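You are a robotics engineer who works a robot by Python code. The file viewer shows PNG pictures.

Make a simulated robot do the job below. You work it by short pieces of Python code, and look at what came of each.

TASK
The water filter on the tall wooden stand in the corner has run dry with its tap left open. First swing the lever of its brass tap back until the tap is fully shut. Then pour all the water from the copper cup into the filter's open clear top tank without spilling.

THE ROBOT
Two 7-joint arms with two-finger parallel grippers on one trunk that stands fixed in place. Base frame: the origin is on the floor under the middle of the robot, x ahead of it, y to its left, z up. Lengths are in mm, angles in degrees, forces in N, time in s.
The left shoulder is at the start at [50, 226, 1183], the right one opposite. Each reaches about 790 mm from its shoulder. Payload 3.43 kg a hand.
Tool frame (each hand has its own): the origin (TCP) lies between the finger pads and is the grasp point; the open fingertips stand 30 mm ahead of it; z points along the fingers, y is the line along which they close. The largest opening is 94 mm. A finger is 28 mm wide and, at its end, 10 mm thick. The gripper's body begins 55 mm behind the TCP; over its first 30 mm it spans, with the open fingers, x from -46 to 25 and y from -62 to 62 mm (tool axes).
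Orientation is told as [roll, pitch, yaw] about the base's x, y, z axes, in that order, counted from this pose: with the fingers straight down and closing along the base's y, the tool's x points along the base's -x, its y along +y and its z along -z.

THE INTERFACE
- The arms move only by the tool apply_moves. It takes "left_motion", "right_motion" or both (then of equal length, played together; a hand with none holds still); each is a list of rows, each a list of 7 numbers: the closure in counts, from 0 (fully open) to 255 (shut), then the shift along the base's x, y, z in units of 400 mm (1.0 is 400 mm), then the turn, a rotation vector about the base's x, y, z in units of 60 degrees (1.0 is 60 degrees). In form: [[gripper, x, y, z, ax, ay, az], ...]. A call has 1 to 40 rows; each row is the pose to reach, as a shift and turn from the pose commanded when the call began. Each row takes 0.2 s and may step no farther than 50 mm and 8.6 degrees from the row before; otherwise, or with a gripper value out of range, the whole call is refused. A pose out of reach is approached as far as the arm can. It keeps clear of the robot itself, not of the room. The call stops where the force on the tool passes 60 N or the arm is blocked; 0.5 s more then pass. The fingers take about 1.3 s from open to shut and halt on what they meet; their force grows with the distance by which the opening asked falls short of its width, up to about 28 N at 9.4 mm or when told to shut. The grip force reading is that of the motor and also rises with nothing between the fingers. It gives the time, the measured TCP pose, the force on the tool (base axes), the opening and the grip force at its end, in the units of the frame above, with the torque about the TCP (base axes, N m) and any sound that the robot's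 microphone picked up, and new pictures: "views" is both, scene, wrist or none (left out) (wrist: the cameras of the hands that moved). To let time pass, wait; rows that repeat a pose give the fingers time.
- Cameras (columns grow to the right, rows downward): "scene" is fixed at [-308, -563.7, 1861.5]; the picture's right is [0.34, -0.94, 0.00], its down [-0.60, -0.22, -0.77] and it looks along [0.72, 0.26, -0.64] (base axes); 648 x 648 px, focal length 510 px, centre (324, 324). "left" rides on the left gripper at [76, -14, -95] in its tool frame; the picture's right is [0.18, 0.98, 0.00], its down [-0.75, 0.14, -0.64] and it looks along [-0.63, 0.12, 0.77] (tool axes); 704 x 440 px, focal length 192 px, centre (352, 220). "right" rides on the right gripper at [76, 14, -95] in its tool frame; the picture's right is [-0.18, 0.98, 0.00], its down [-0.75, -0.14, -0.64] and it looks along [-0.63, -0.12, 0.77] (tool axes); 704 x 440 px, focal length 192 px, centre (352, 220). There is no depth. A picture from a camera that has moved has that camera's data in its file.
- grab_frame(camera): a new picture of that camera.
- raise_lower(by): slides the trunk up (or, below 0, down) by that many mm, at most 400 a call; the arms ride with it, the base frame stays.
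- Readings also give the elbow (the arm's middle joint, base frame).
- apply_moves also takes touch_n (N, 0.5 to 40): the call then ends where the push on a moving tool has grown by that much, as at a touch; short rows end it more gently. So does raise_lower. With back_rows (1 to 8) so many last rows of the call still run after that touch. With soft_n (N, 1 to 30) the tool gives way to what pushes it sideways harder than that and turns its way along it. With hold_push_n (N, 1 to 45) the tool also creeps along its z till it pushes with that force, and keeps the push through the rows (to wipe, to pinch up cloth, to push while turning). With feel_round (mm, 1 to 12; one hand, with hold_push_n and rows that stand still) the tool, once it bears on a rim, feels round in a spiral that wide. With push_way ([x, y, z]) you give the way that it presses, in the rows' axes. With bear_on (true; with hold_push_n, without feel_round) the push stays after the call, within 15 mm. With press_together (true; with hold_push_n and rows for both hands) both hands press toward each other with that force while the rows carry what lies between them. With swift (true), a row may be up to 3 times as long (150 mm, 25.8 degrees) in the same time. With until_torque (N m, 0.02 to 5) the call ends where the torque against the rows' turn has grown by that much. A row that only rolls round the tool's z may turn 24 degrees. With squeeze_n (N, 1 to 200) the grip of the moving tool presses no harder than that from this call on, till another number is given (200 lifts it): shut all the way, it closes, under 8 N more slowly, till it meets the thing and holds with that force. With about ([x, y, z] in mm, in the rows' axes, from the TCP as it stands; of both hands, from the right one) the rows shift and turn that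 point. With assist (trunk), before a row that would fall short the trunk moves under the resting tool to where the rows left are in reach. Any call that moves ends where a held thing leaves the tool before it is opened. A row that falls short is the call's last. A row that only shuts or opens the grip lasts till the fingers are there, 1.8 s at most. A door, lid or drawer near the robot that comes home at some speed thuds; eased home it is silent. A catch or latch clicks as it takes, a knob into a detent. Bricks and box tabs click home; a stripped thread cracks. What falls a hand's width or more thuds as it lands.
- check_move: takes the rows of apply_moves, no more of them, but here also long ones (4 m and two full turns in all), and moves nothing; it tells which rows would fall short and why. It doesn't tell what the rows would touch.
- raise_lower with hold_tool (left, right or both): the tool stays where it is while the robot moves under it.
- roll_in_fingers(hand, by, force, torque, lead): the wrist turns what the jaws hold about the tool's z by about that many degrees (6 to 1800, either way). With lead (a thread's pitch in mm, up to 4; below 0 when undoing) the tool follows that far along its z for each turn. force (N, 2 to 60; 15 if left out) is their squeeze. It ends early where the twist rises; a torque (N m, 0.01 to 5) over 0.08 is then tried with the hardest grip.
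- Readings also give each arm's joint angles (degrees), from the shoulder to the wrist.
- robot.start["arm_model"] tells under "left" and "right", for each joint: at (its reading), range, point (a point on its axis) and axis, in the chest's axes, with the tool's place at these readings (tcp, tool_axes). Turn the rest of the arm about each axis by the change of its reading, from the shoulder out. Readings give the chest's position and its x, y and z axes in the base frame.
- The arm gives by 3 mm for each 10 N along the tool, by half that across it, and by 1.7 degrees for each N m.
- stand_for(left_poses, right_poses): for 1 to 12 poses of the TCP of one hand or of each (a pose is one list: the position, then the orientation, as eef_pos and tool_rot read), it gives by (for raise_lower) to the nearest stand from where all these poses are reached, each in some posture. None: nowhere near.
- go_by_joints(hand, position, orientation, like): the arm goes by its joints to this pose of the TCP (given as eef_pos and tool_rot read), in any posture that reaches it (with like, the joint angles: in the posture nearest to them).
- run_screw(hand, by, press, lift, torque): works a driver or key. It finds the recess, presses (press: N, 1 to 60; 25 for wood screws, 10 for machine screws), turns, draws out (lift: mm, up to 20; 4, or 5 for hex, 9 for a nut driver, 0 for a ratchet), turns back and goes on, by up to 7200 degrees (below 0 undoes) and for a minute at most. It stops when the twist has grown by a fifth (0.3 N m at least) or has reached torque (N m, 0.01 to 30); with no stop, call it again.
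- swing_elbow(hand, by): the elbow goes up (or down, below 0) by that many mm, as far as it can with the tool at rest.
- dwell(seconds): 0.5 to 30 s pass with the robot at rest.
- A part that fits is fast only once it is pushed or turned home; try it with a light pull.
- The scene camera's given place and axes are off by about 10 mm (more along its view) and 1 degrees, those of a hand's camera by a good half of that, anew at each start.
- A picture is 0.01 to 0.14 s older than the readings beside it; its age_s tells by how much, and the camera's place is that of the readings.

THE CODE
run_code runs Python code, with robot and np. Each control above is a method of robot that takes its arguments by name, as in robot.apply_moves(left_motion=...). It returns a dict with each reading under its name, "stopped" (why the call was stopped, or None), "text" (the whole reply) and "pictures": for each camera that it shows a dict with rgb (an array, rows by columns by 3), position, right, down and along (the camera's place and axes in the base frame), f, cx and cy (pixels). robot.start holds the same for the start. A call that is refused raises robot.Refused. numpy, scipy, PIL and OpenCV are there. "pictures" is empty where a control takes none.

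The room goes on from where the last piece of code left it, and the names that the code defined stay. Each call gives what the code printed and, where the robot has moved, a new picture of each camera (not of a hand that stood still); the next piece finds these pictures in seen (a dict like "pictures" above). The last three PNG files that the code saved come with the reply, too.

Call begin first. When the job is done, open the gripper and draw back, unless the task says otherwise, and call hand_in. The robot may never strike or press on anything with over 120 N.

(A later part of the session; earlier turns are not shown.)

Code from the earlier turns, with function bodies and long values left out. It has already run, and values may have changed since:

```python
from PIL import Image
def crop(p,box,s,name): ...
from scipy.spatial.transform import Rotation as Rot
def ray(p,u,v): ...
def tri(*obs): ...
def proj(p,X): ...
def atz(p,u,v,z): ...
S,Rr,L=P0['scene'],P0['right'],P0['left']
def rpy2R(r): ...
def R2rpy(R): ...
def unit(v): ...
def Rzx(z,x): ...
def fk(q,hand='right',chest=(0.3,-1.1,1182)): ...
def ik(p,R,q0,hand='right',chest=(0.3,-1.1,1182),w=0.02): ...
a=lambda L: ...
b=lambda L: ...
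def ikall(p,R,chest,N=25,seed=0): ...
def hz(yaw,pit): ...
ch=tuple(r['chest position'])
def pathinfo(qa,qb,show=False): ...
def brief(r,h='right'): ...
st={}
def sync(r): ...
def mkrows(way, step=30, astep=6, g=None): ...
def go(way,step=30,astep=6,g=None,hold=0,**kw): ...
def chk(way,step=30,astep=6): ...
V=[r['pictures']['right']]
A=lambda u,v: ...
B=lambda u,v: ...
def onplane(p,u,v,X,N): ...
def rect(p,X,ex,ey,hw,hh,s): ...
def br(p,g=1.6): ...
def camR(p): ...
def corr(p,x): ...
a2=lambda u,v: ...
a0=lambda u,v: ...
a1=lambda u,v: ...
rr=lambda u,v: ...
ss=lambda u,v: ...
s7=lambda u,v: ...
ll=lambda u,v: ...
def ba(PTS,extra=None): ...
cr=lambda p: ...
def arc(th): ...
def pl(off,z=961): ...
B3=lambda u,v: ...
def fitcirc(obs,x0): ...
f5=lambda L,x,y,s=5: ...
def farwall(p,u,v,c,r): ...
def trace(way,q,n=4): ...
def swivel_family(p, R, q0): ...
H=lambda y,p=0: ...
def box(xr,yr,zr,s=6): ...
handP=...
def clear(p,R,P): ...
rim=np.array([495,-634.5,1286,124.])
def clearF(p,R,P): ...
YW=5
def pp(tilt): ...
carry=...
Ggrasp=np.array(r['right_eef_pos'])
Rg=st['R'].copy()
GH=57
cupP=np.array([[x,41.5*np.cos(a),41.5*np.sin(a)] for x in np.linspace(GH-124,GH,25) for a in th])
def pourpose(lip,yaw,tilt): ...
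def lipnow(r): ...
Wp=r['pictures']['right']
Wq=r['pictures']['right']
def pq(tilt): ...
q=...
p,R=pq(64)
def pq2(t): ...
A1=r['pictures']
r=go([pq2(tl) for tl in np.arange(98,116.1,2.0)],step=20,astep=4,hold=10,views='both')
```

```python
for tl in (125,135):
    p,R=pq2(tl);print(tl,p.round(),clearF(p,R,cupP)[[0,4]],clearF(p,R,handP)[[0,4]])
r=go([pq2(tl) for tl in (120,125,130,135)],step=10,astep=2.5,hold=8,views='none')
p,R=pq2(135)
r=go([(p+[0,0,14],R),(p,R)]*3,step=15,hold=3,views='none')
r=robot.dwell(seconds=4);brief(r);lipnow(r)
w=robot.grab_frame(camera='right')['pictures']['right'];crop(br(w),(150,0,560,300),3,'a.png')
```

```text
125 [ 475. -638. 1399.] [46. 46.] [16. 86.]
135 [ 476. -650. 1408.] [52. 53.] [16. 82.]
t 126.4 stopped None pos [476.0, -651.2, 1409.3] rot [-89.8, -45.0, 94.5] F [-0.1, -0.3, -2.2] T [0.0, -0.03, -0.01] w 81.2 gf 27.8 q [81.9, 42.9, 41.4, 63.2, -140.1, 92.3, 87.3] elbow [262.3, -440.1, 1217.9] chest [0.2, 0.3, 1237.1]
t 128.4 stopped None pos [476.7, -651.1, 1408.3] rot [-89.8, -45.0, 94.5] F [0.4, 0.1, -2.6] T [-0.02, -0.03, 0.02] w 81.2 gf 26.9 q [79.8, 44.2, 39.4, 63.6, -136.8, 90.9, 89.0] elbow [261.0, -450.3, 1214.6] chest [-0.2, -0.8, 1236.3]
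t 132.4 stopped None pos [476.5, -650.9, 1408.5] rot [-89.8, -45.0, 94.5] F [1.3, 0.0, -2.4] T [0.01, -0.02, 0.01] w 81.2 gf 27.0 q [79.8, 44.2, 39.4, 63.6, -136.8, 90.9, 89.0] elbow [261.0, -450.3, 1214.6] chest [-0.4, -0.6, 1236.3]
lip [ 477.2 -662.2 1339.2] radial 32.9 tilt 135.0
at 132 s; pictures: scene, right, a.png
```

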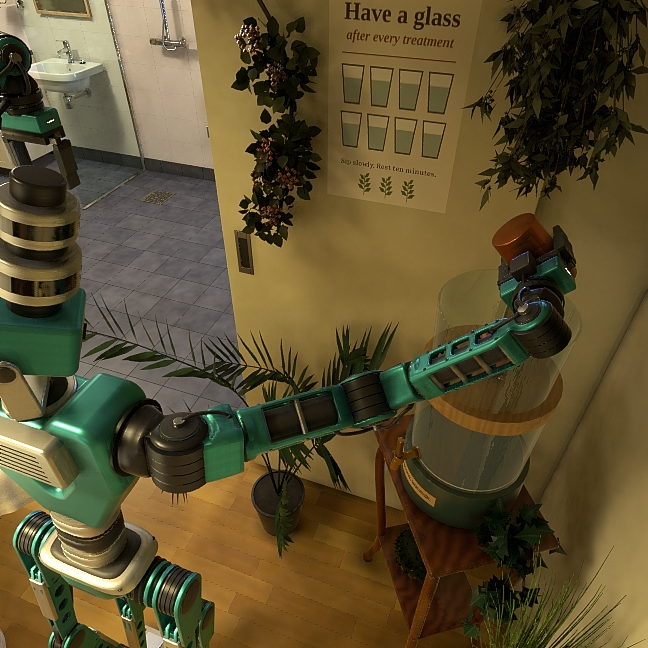

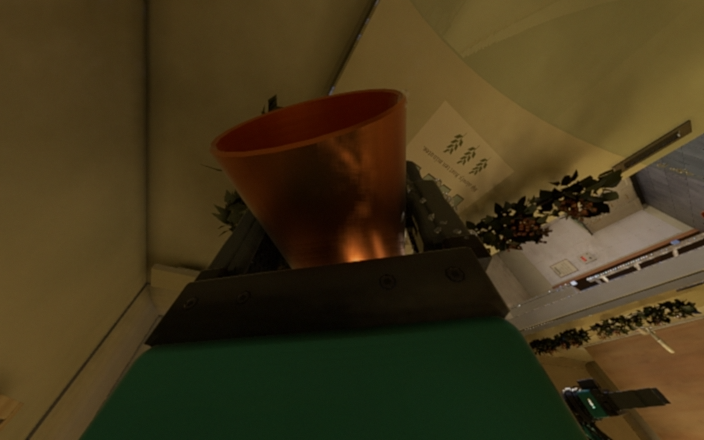

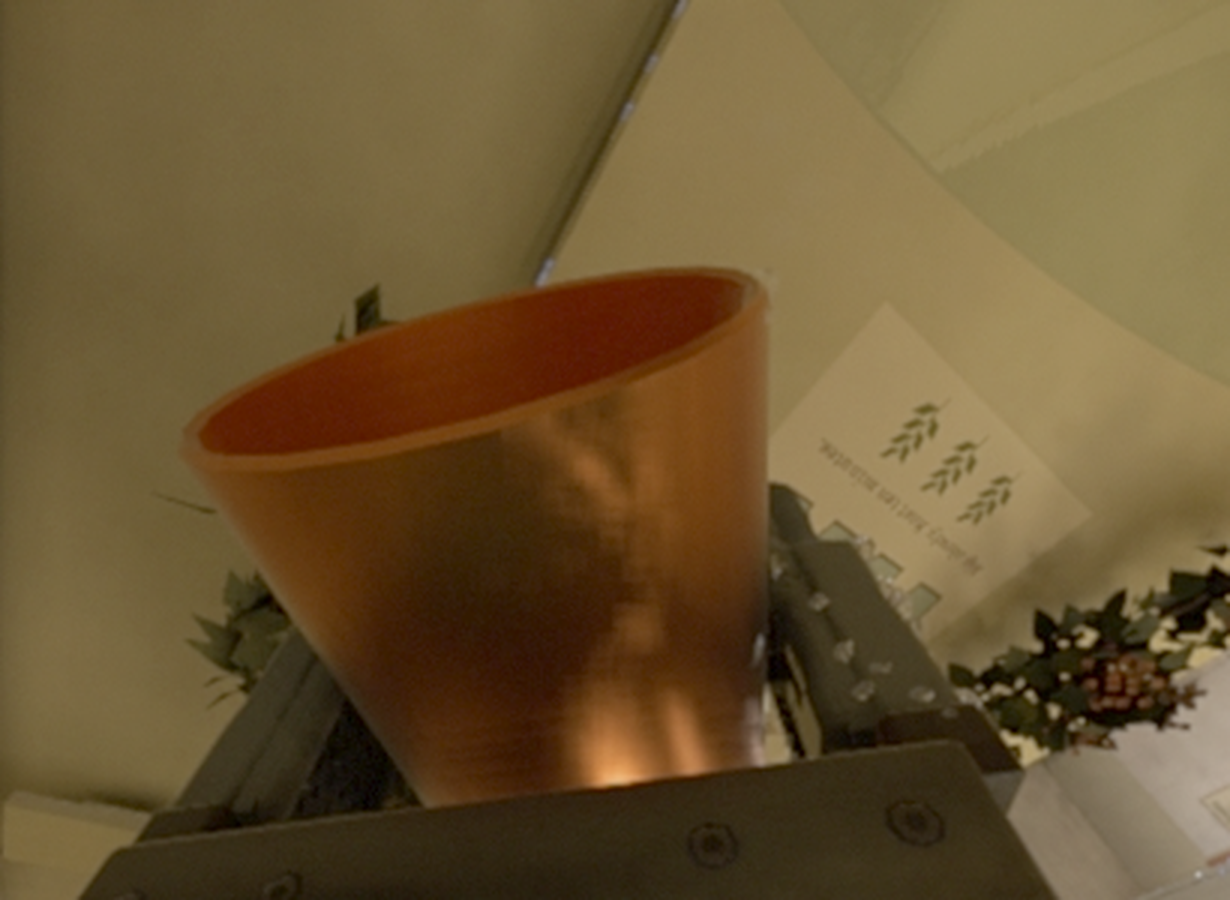

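```python
Rt_=lambda tl:H(YW)@Rot.from_euler('z',tl,degrees=True).as_matrix()
way=[pq2(120),((470,-625,1392),Rt_(90)),((465,-620,1392),Rt_(60)),((462,-620,1390),Rt_(30)),((460,-620,1385),Rt_(0))]
for p,R in way: print(clearF(np.array(p),R,cupP)[[0,4]],clearF(np.array(p),R,handP)[[0,4]])
r=go(way,step=15,astep=4.5,hold=5,views='none')
r=go([((440,-520,1385),H(5)),((420,-435,1378),H(5))],step=15,hold=2,views='both')
r=robot.dwell(seconds=3);brief(r)
```

```text
[43. 44.] [16. 89.]
[64. 54.] [41. 72.]
[37. 71.] [27. 63.]
[25. 77.] [32. 66.]
[32. 70.] [53. 73.]
t 139.9 stopped None pos [459.2, -621.3, 1385.4] rot [-36.5, 89.8, 148.4] F [-0.7, 0.0, -2.0] T [0.0, -0.02, -0.01] w 81.2 gf 27.4 q [54.6, 52.9, 35.0, 78.0, -113.8, 81.0, -31.7] elbow [201.1, -476.0, 1149.0] chest [0.8, -1.2, 1238.2]
t 143.1 stopped None pos [420.5, -436.7, 1378.2] rot [-39.0, 89.8, 146.1] F [0.0, 0.5, -2.0] T [-0.01, -0.02, 0.04] w 81.2 gf 27.2 q [43.0, 40.7, 34.7, 122.4, -123.6, 89.3, -0.8] elbow [215.7, -434.7, 1084.2] chest [0.8, -1.3, 1238.1]
t 146.1 stopped None pos [420.5, -436.3, 1378.6] rot [-36.0, 89.7, 148.8] F [0.3, -1.0, -1.6] T [0.01, 0.0, 0.0] w 81.2 gf 26.8 q [43.0, 40.8, 34.7, 122.4, -123.6, 89.3, -0.7] elbow [215.7, -434.7, 1084.2] chest [0.8, -1.1, 1238.1]
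at 146 s; pictures: scene, right
```

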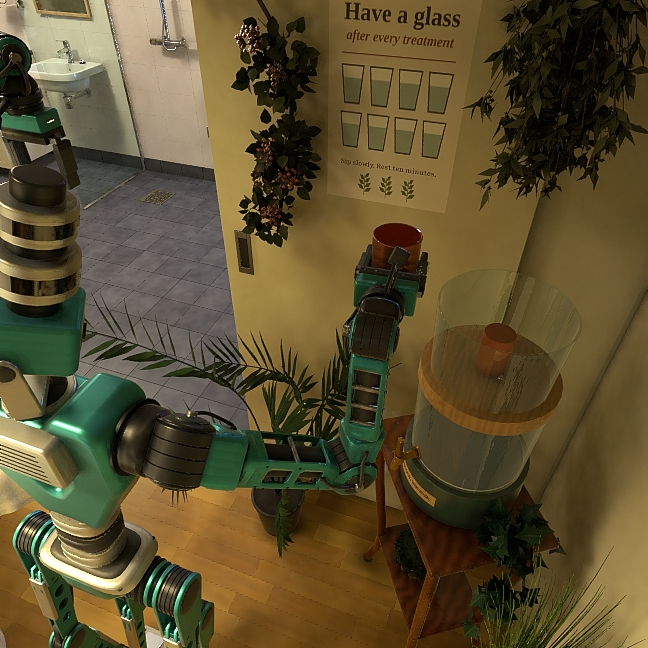

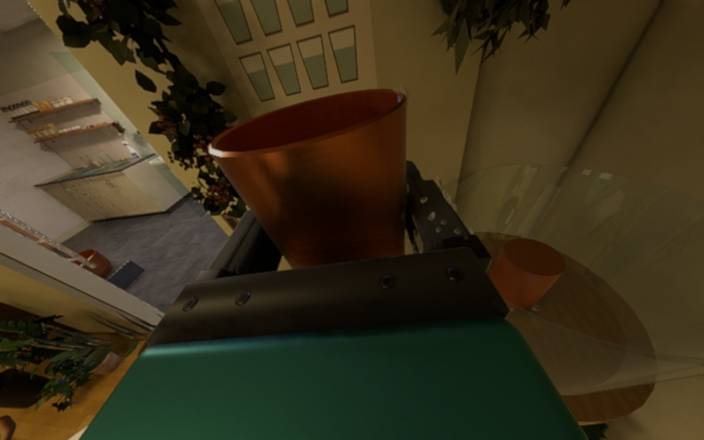

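```python
r=go([((415,-430,1350),H(5)),carry[4],carry[3]],step=18,astep=3,views='none')
Pl=Ggrasp+np.array([-2,-4,0])
r=go([carry[2],carry[1],((275,-597,880),H(-12)),(Pl+[-20,3,35],Rg)],step=18,astep=3,hold=3,views='both')
print(Pl+[-20,3,35])
```

```text
t 149.5 stopped None pos [318.7, -469.5, 1152.0] rot [23.0, 89.7, -157.2] F [0.3, -0.9, -2.0] T [0.02, -0.02, 0.03] w 81.2 gf 27.3 q [5.1, 5.0, 73.3, 134.1, -105.3, 82.1, -39.1] elbow [82.9, -272.2, 937.1] chest [0.8, -1.1, 1237.8]
t 154.3 stopped None pos [295.5, -604.5, 852.2] rot [-51.2, 89.6, 116.7] F [1.6, -0.5, -2.3] T [0.02, -0.02, -0.02] w 81.2 gf 27.5 q [5.8, 7.5, 85.9, 68.6, -91.5, 73.0, -103.7] elbow [78.8, -286.5, 942.5] chest [0.8, -1.3, 1238.2]
[ 295.7 -604.9  851.7]
at 154 s; pictures: scene, right
```

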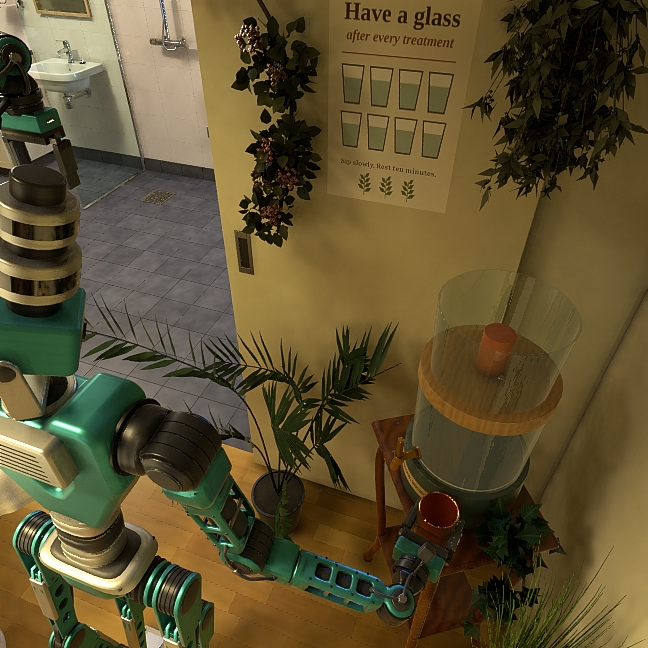

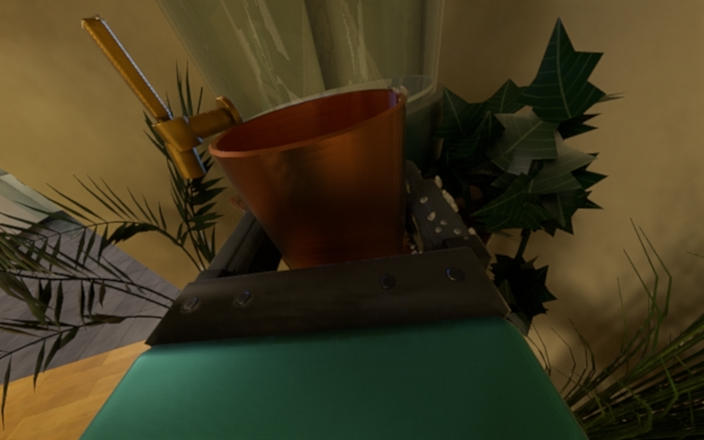

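```python
r=go([(Pl+[-4,0,14],Rg),(Pl+[0,0,7],Rg)],step=4,hold=2,touch_n=5,views='none')
r=go([(Pl+[0,0,-4],Rg)],step=1,hold=1,touch_n=3,views='both')
r=robot.dwell(seconds=1);brief(r)
```

```text
t 156.9 stopped None pos [316.0, -606.7, 823.5] rot [-53.8, 89.7, 114.1] F [-0.1, 0.0, -1.8] T [0.06, -0.03, 0.02] w 81.2 gf 27.5 q [7.9, 10.7, 85.0, 58.2, -90.5, 71.5, -111.0] elbow [90.1, -301.5, 947.2] chest [0.8, -1.2, 1238.2]
NOTE err 4.2
time: 159.4
left_eef_pos: [381.7, 224.6, 1464.7]
left_tool_rot: [0.0, 0.0, 0.0]
left_wrist_force: [-0.3, -0.7, 0.6]
left_torque: [-0.01, 0.01, -0.03]
left_width: 94.0
left_gripper_force: 0.0
left_joint angles: [165.2, 20.0, -142.0, 62.3, -27.5, 115.1, -157.0]
left_elbow: [136.5, 315.7, 1513.8]
right_eef_pos: [315.2, -607.7, 816.9]
right_tool_rot: [-42.5, 89.7, 125.2]
right_wrist_force: [-0.9, 0.2, 0.3]
right_torque: [-0.05, 0.02, -0.05]
right_width: 81.2
right_gripper_force: 27.3
right_joint angles: [7.9, 11.5, 85.0, 55.5, -89.9, 71.6, -113.2]
right_elbow: [91.3, -305.7, 947.8]
right joints allow a turn about the tool's z of: [280.0, -50.0]
trunk travel left (down, up): [-265.0, 1.0]
chest position: [0.7, -1.0, 1238.2]
chest axes: [[1.0, 0.0, 0.0], [0.0, 1.0, 0.0], [0.0, 0.0, 1.0]]
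stopped in row 10 (right hand): the force on the tool changed by as much as was asked; the commanded pose now lies on the row's line, as far along as the tool got
t 160.4 stopped None pos [315.2, -607.7, 816.9] rot [-39.8, 89.7, 128.1] F [1.1, -0.6, 0.1] T [-0.08, 0.01, 0.01] w 81.2 gf 27.0 q [7.9, 11.5, 85.0, 55.6, -89.9, 71.5, -113.1] elbow [91.3, -305.7, 947.8] chest [0.7, -1.0, 1238.2]
at 160 s; pictures: scene, right
```

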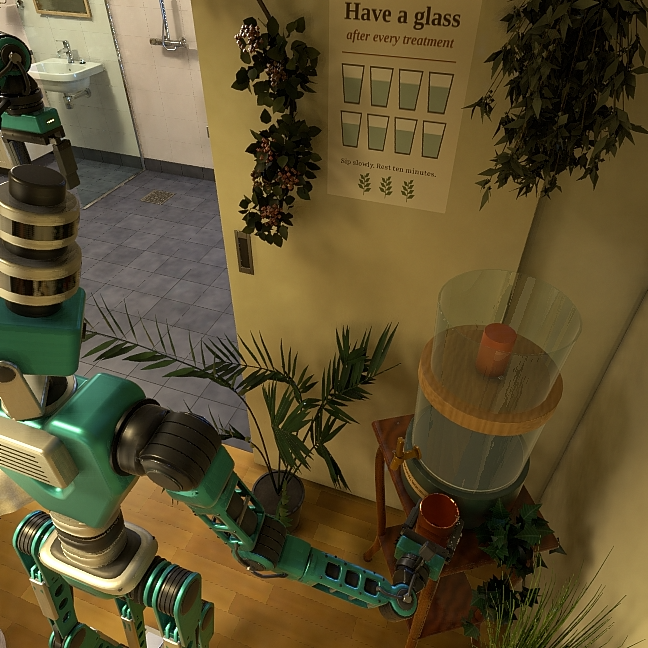

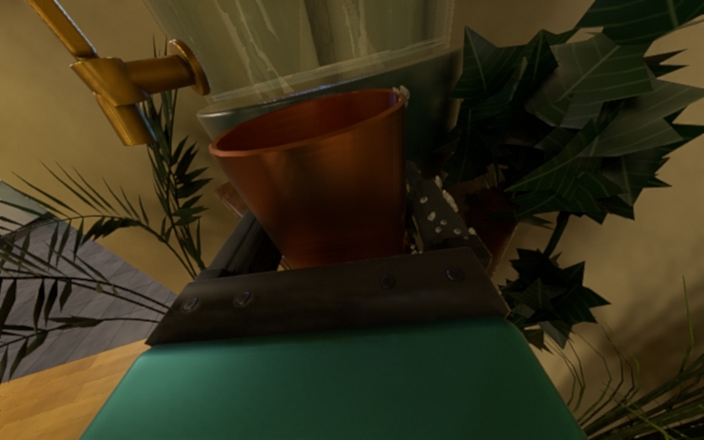

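```python
r=robot.apply_moves(right_motion=[[g,0,0,0,0,0,0] for g in (70,50,38,26,12,0,0,0)]);st['g']=0;brief(r)
zg=st['R'][:,2].copy();pb=st['p'].copy()
r=go([(pb-zg*50,None)],step=6,touch_n=3,views='none')
r=go([(pb-zg*110+[0,0,20],None),((200,-560,940),H(-8))],step=15,hold=3,views='both');V.append(r['pictures']['right'])
crop(br(V[-1]),(220,80,480,280),5,'a.png')
Image.fromarray(np.hstack([br(S)[250:648,340:610],br(r['pictures']['scene'])[250:648,340:610]])).resize((1620,1194),Image.LANCZOS).save('b.png')
```

```text
t 162.6 stopped None pos [314.8, -607.7, 816.8] rot [-29.0, 89.7, 138.8] F [-0.5, 0.3, -0.2] T [-0.02, 0.0, -0.02] w 94.2 gf 0.1 q [7.8, 11.5, 85.0, 55.5, -89.8, 71.6, -113.2] elbow [91.3, -305.7, 947.8] chest [0.7, -1.0, 1238.2]
t 165.0 stopped None pos [267.1, -598.8, 818.8] rot [-29.8, 89.6, 138.1] F [-0.2, 0.2, -0.7] T [-0.02, 0.02, 0.02] w 94.2 gf 0.0 q [2.3, 8.6, 86.9, 60.8, -86.5, 75.1, -111.0] elbow [63.1, -292.1, 940.8] chest [0.7, -1.0, 1238.2]
t 168.3 stopped None pos [199.4, -561.1, 939.0] rot [115.2, 89.7, -72.4] F [0.3, 0.6, 0.9] T [0.02, 0.04, 0.0] w 94.2 gf 0.0 q [-6.5, -1.0, 90.8, 95.7, -84.0, 82.5, -85.4] elbow [14.3, -240.2, 935.0] chest [0.7, -1.0, 1237.8]
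at 168 s; pictures: scene, right, a.png, b.png
```

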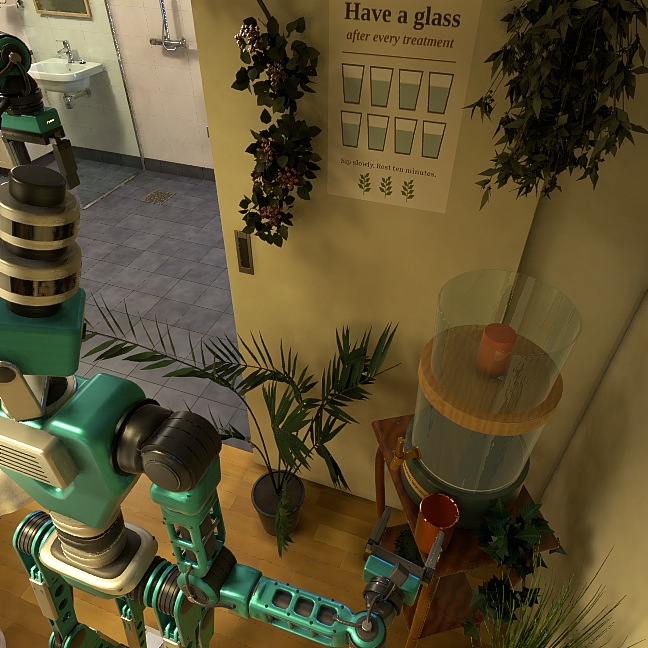

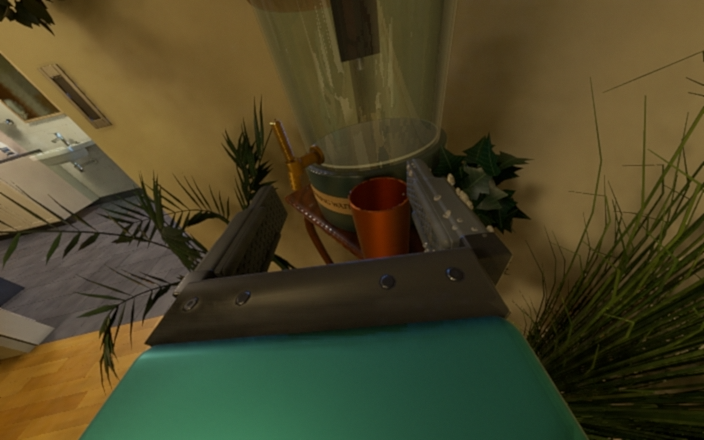

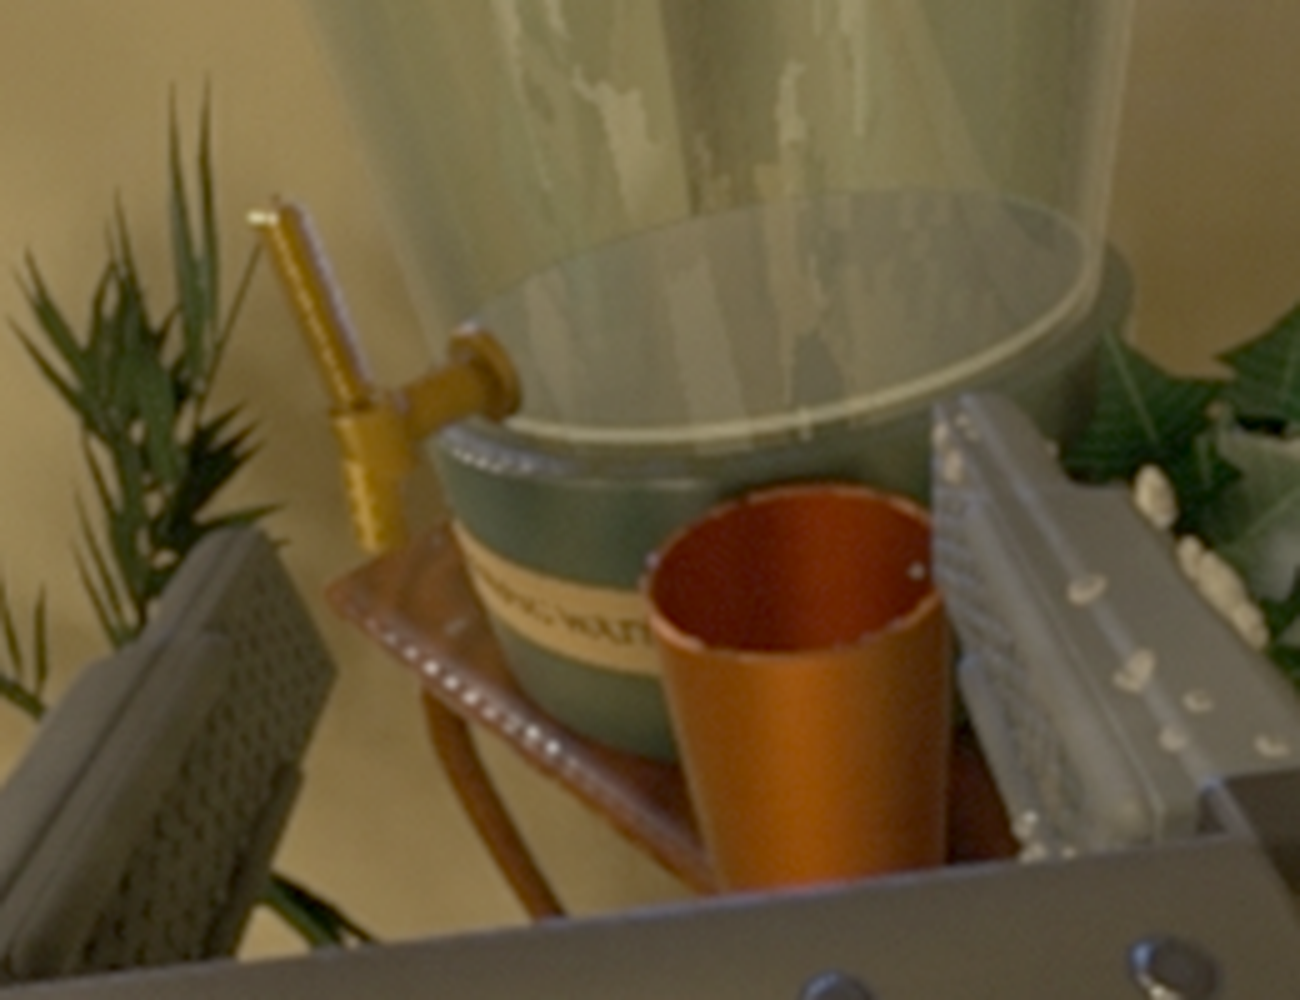

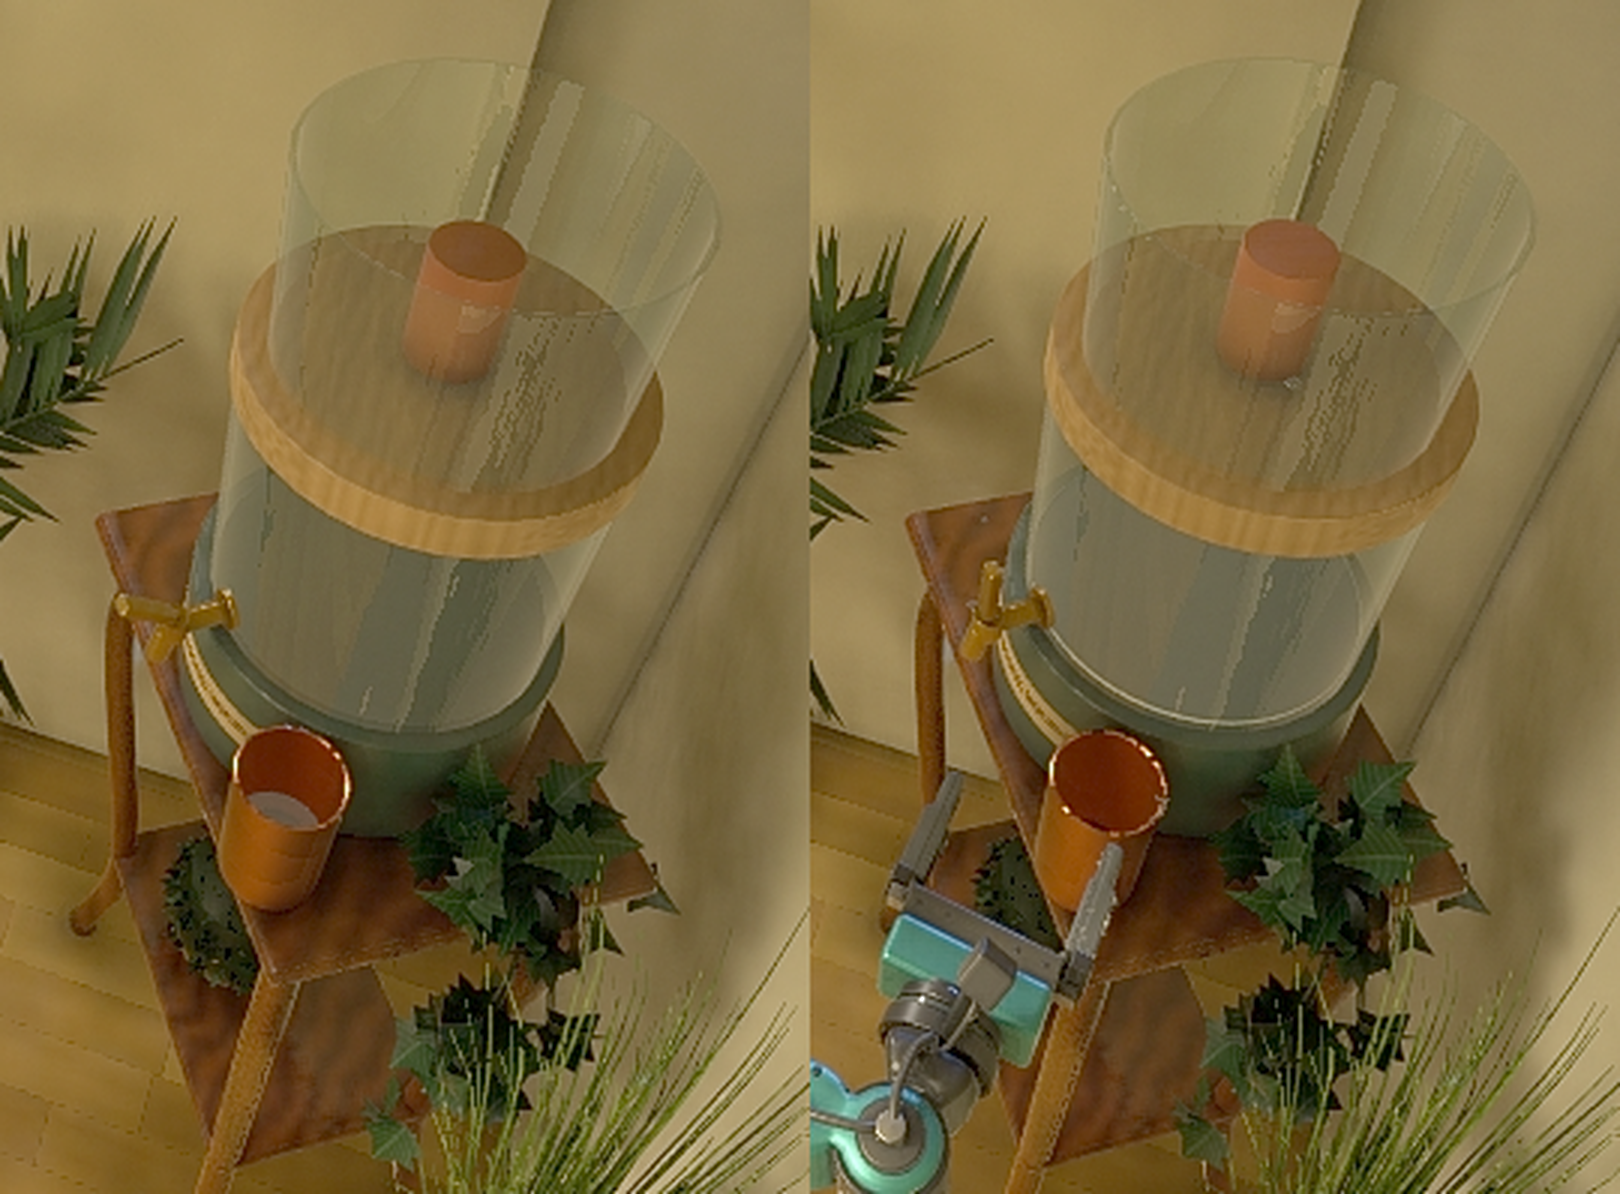

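```python
way=[((170,-520,1000),H(-3))]
chk(way);r=go(way,step=15,hold=2,views='none')
r=robot.dwell(seconds=5);brief(r)
sc=robot.grab_frame(camera='scene')['pictures']['scene']
Image.fromarray(np.hstack([br(S)[400:648,260:480],br(sc)[400:648,260:480]])).resize((1540,868),Image.LANCZOS).save('b.png')
```

```text
every row is in reach
t 170.0 stopped None pos [169.3, -520.2, 1001.2] rot [-159.4, 89.9, 17.9] F [0.5, -1.4, 1.1] T [-0.03, 0.03, -0.01] w 94.2 gf 0.1 q [-11.7, -4.2, 94.0, 109.4, -78.0, 87.9, -74.2] elbow [-13.7, -225.4, 940.3] chest [0.8, -1.0, 1238.3]
t 175.0 stopped None pos [169.5, -520.4, 1001.2] rot [-174.4, 89.8, 2.9] F [-0.2, 0.4, 0.7] T [-0.03, -0.02, 0.01] w 94.2 gf 0.2 q [-11.7, -4.1, 94.0, 109.4, -78.0, 88.0, -74.3] elbow [-14.5, -223.3, 940.6] chest [0.7, -1.0, 1238.4]
at 175 s; pictures: scene, right, b.png
```

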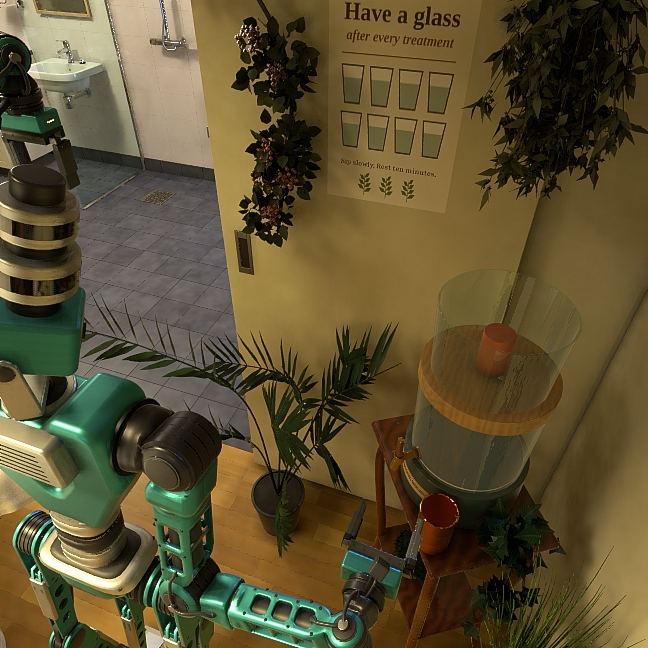

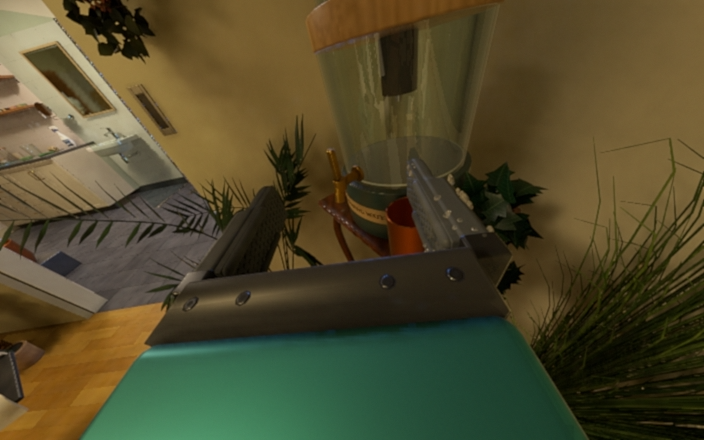

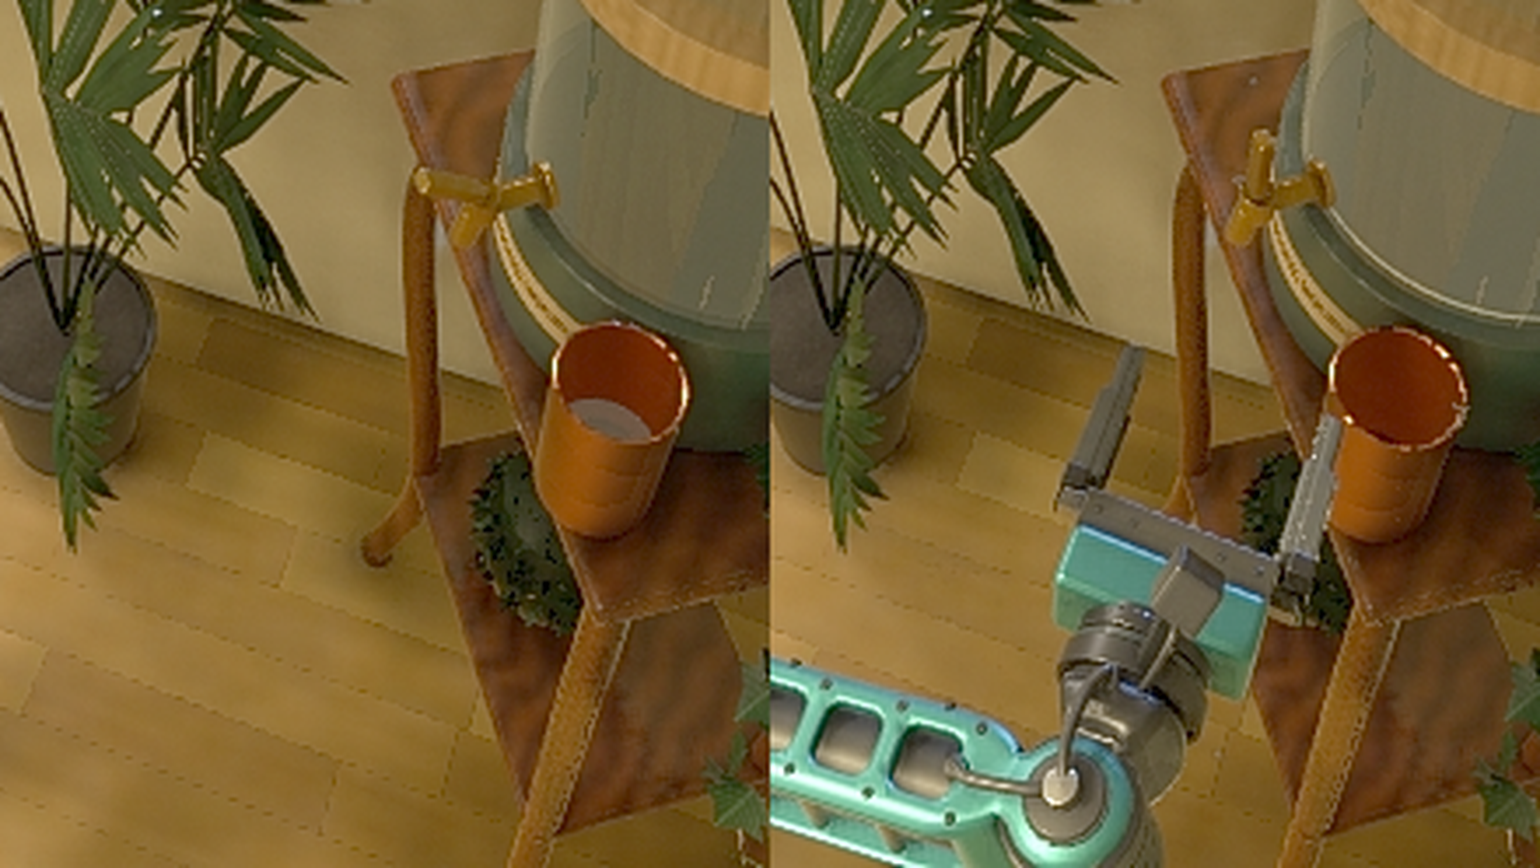

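Request:
hand_in()

```text
Handed in.
```

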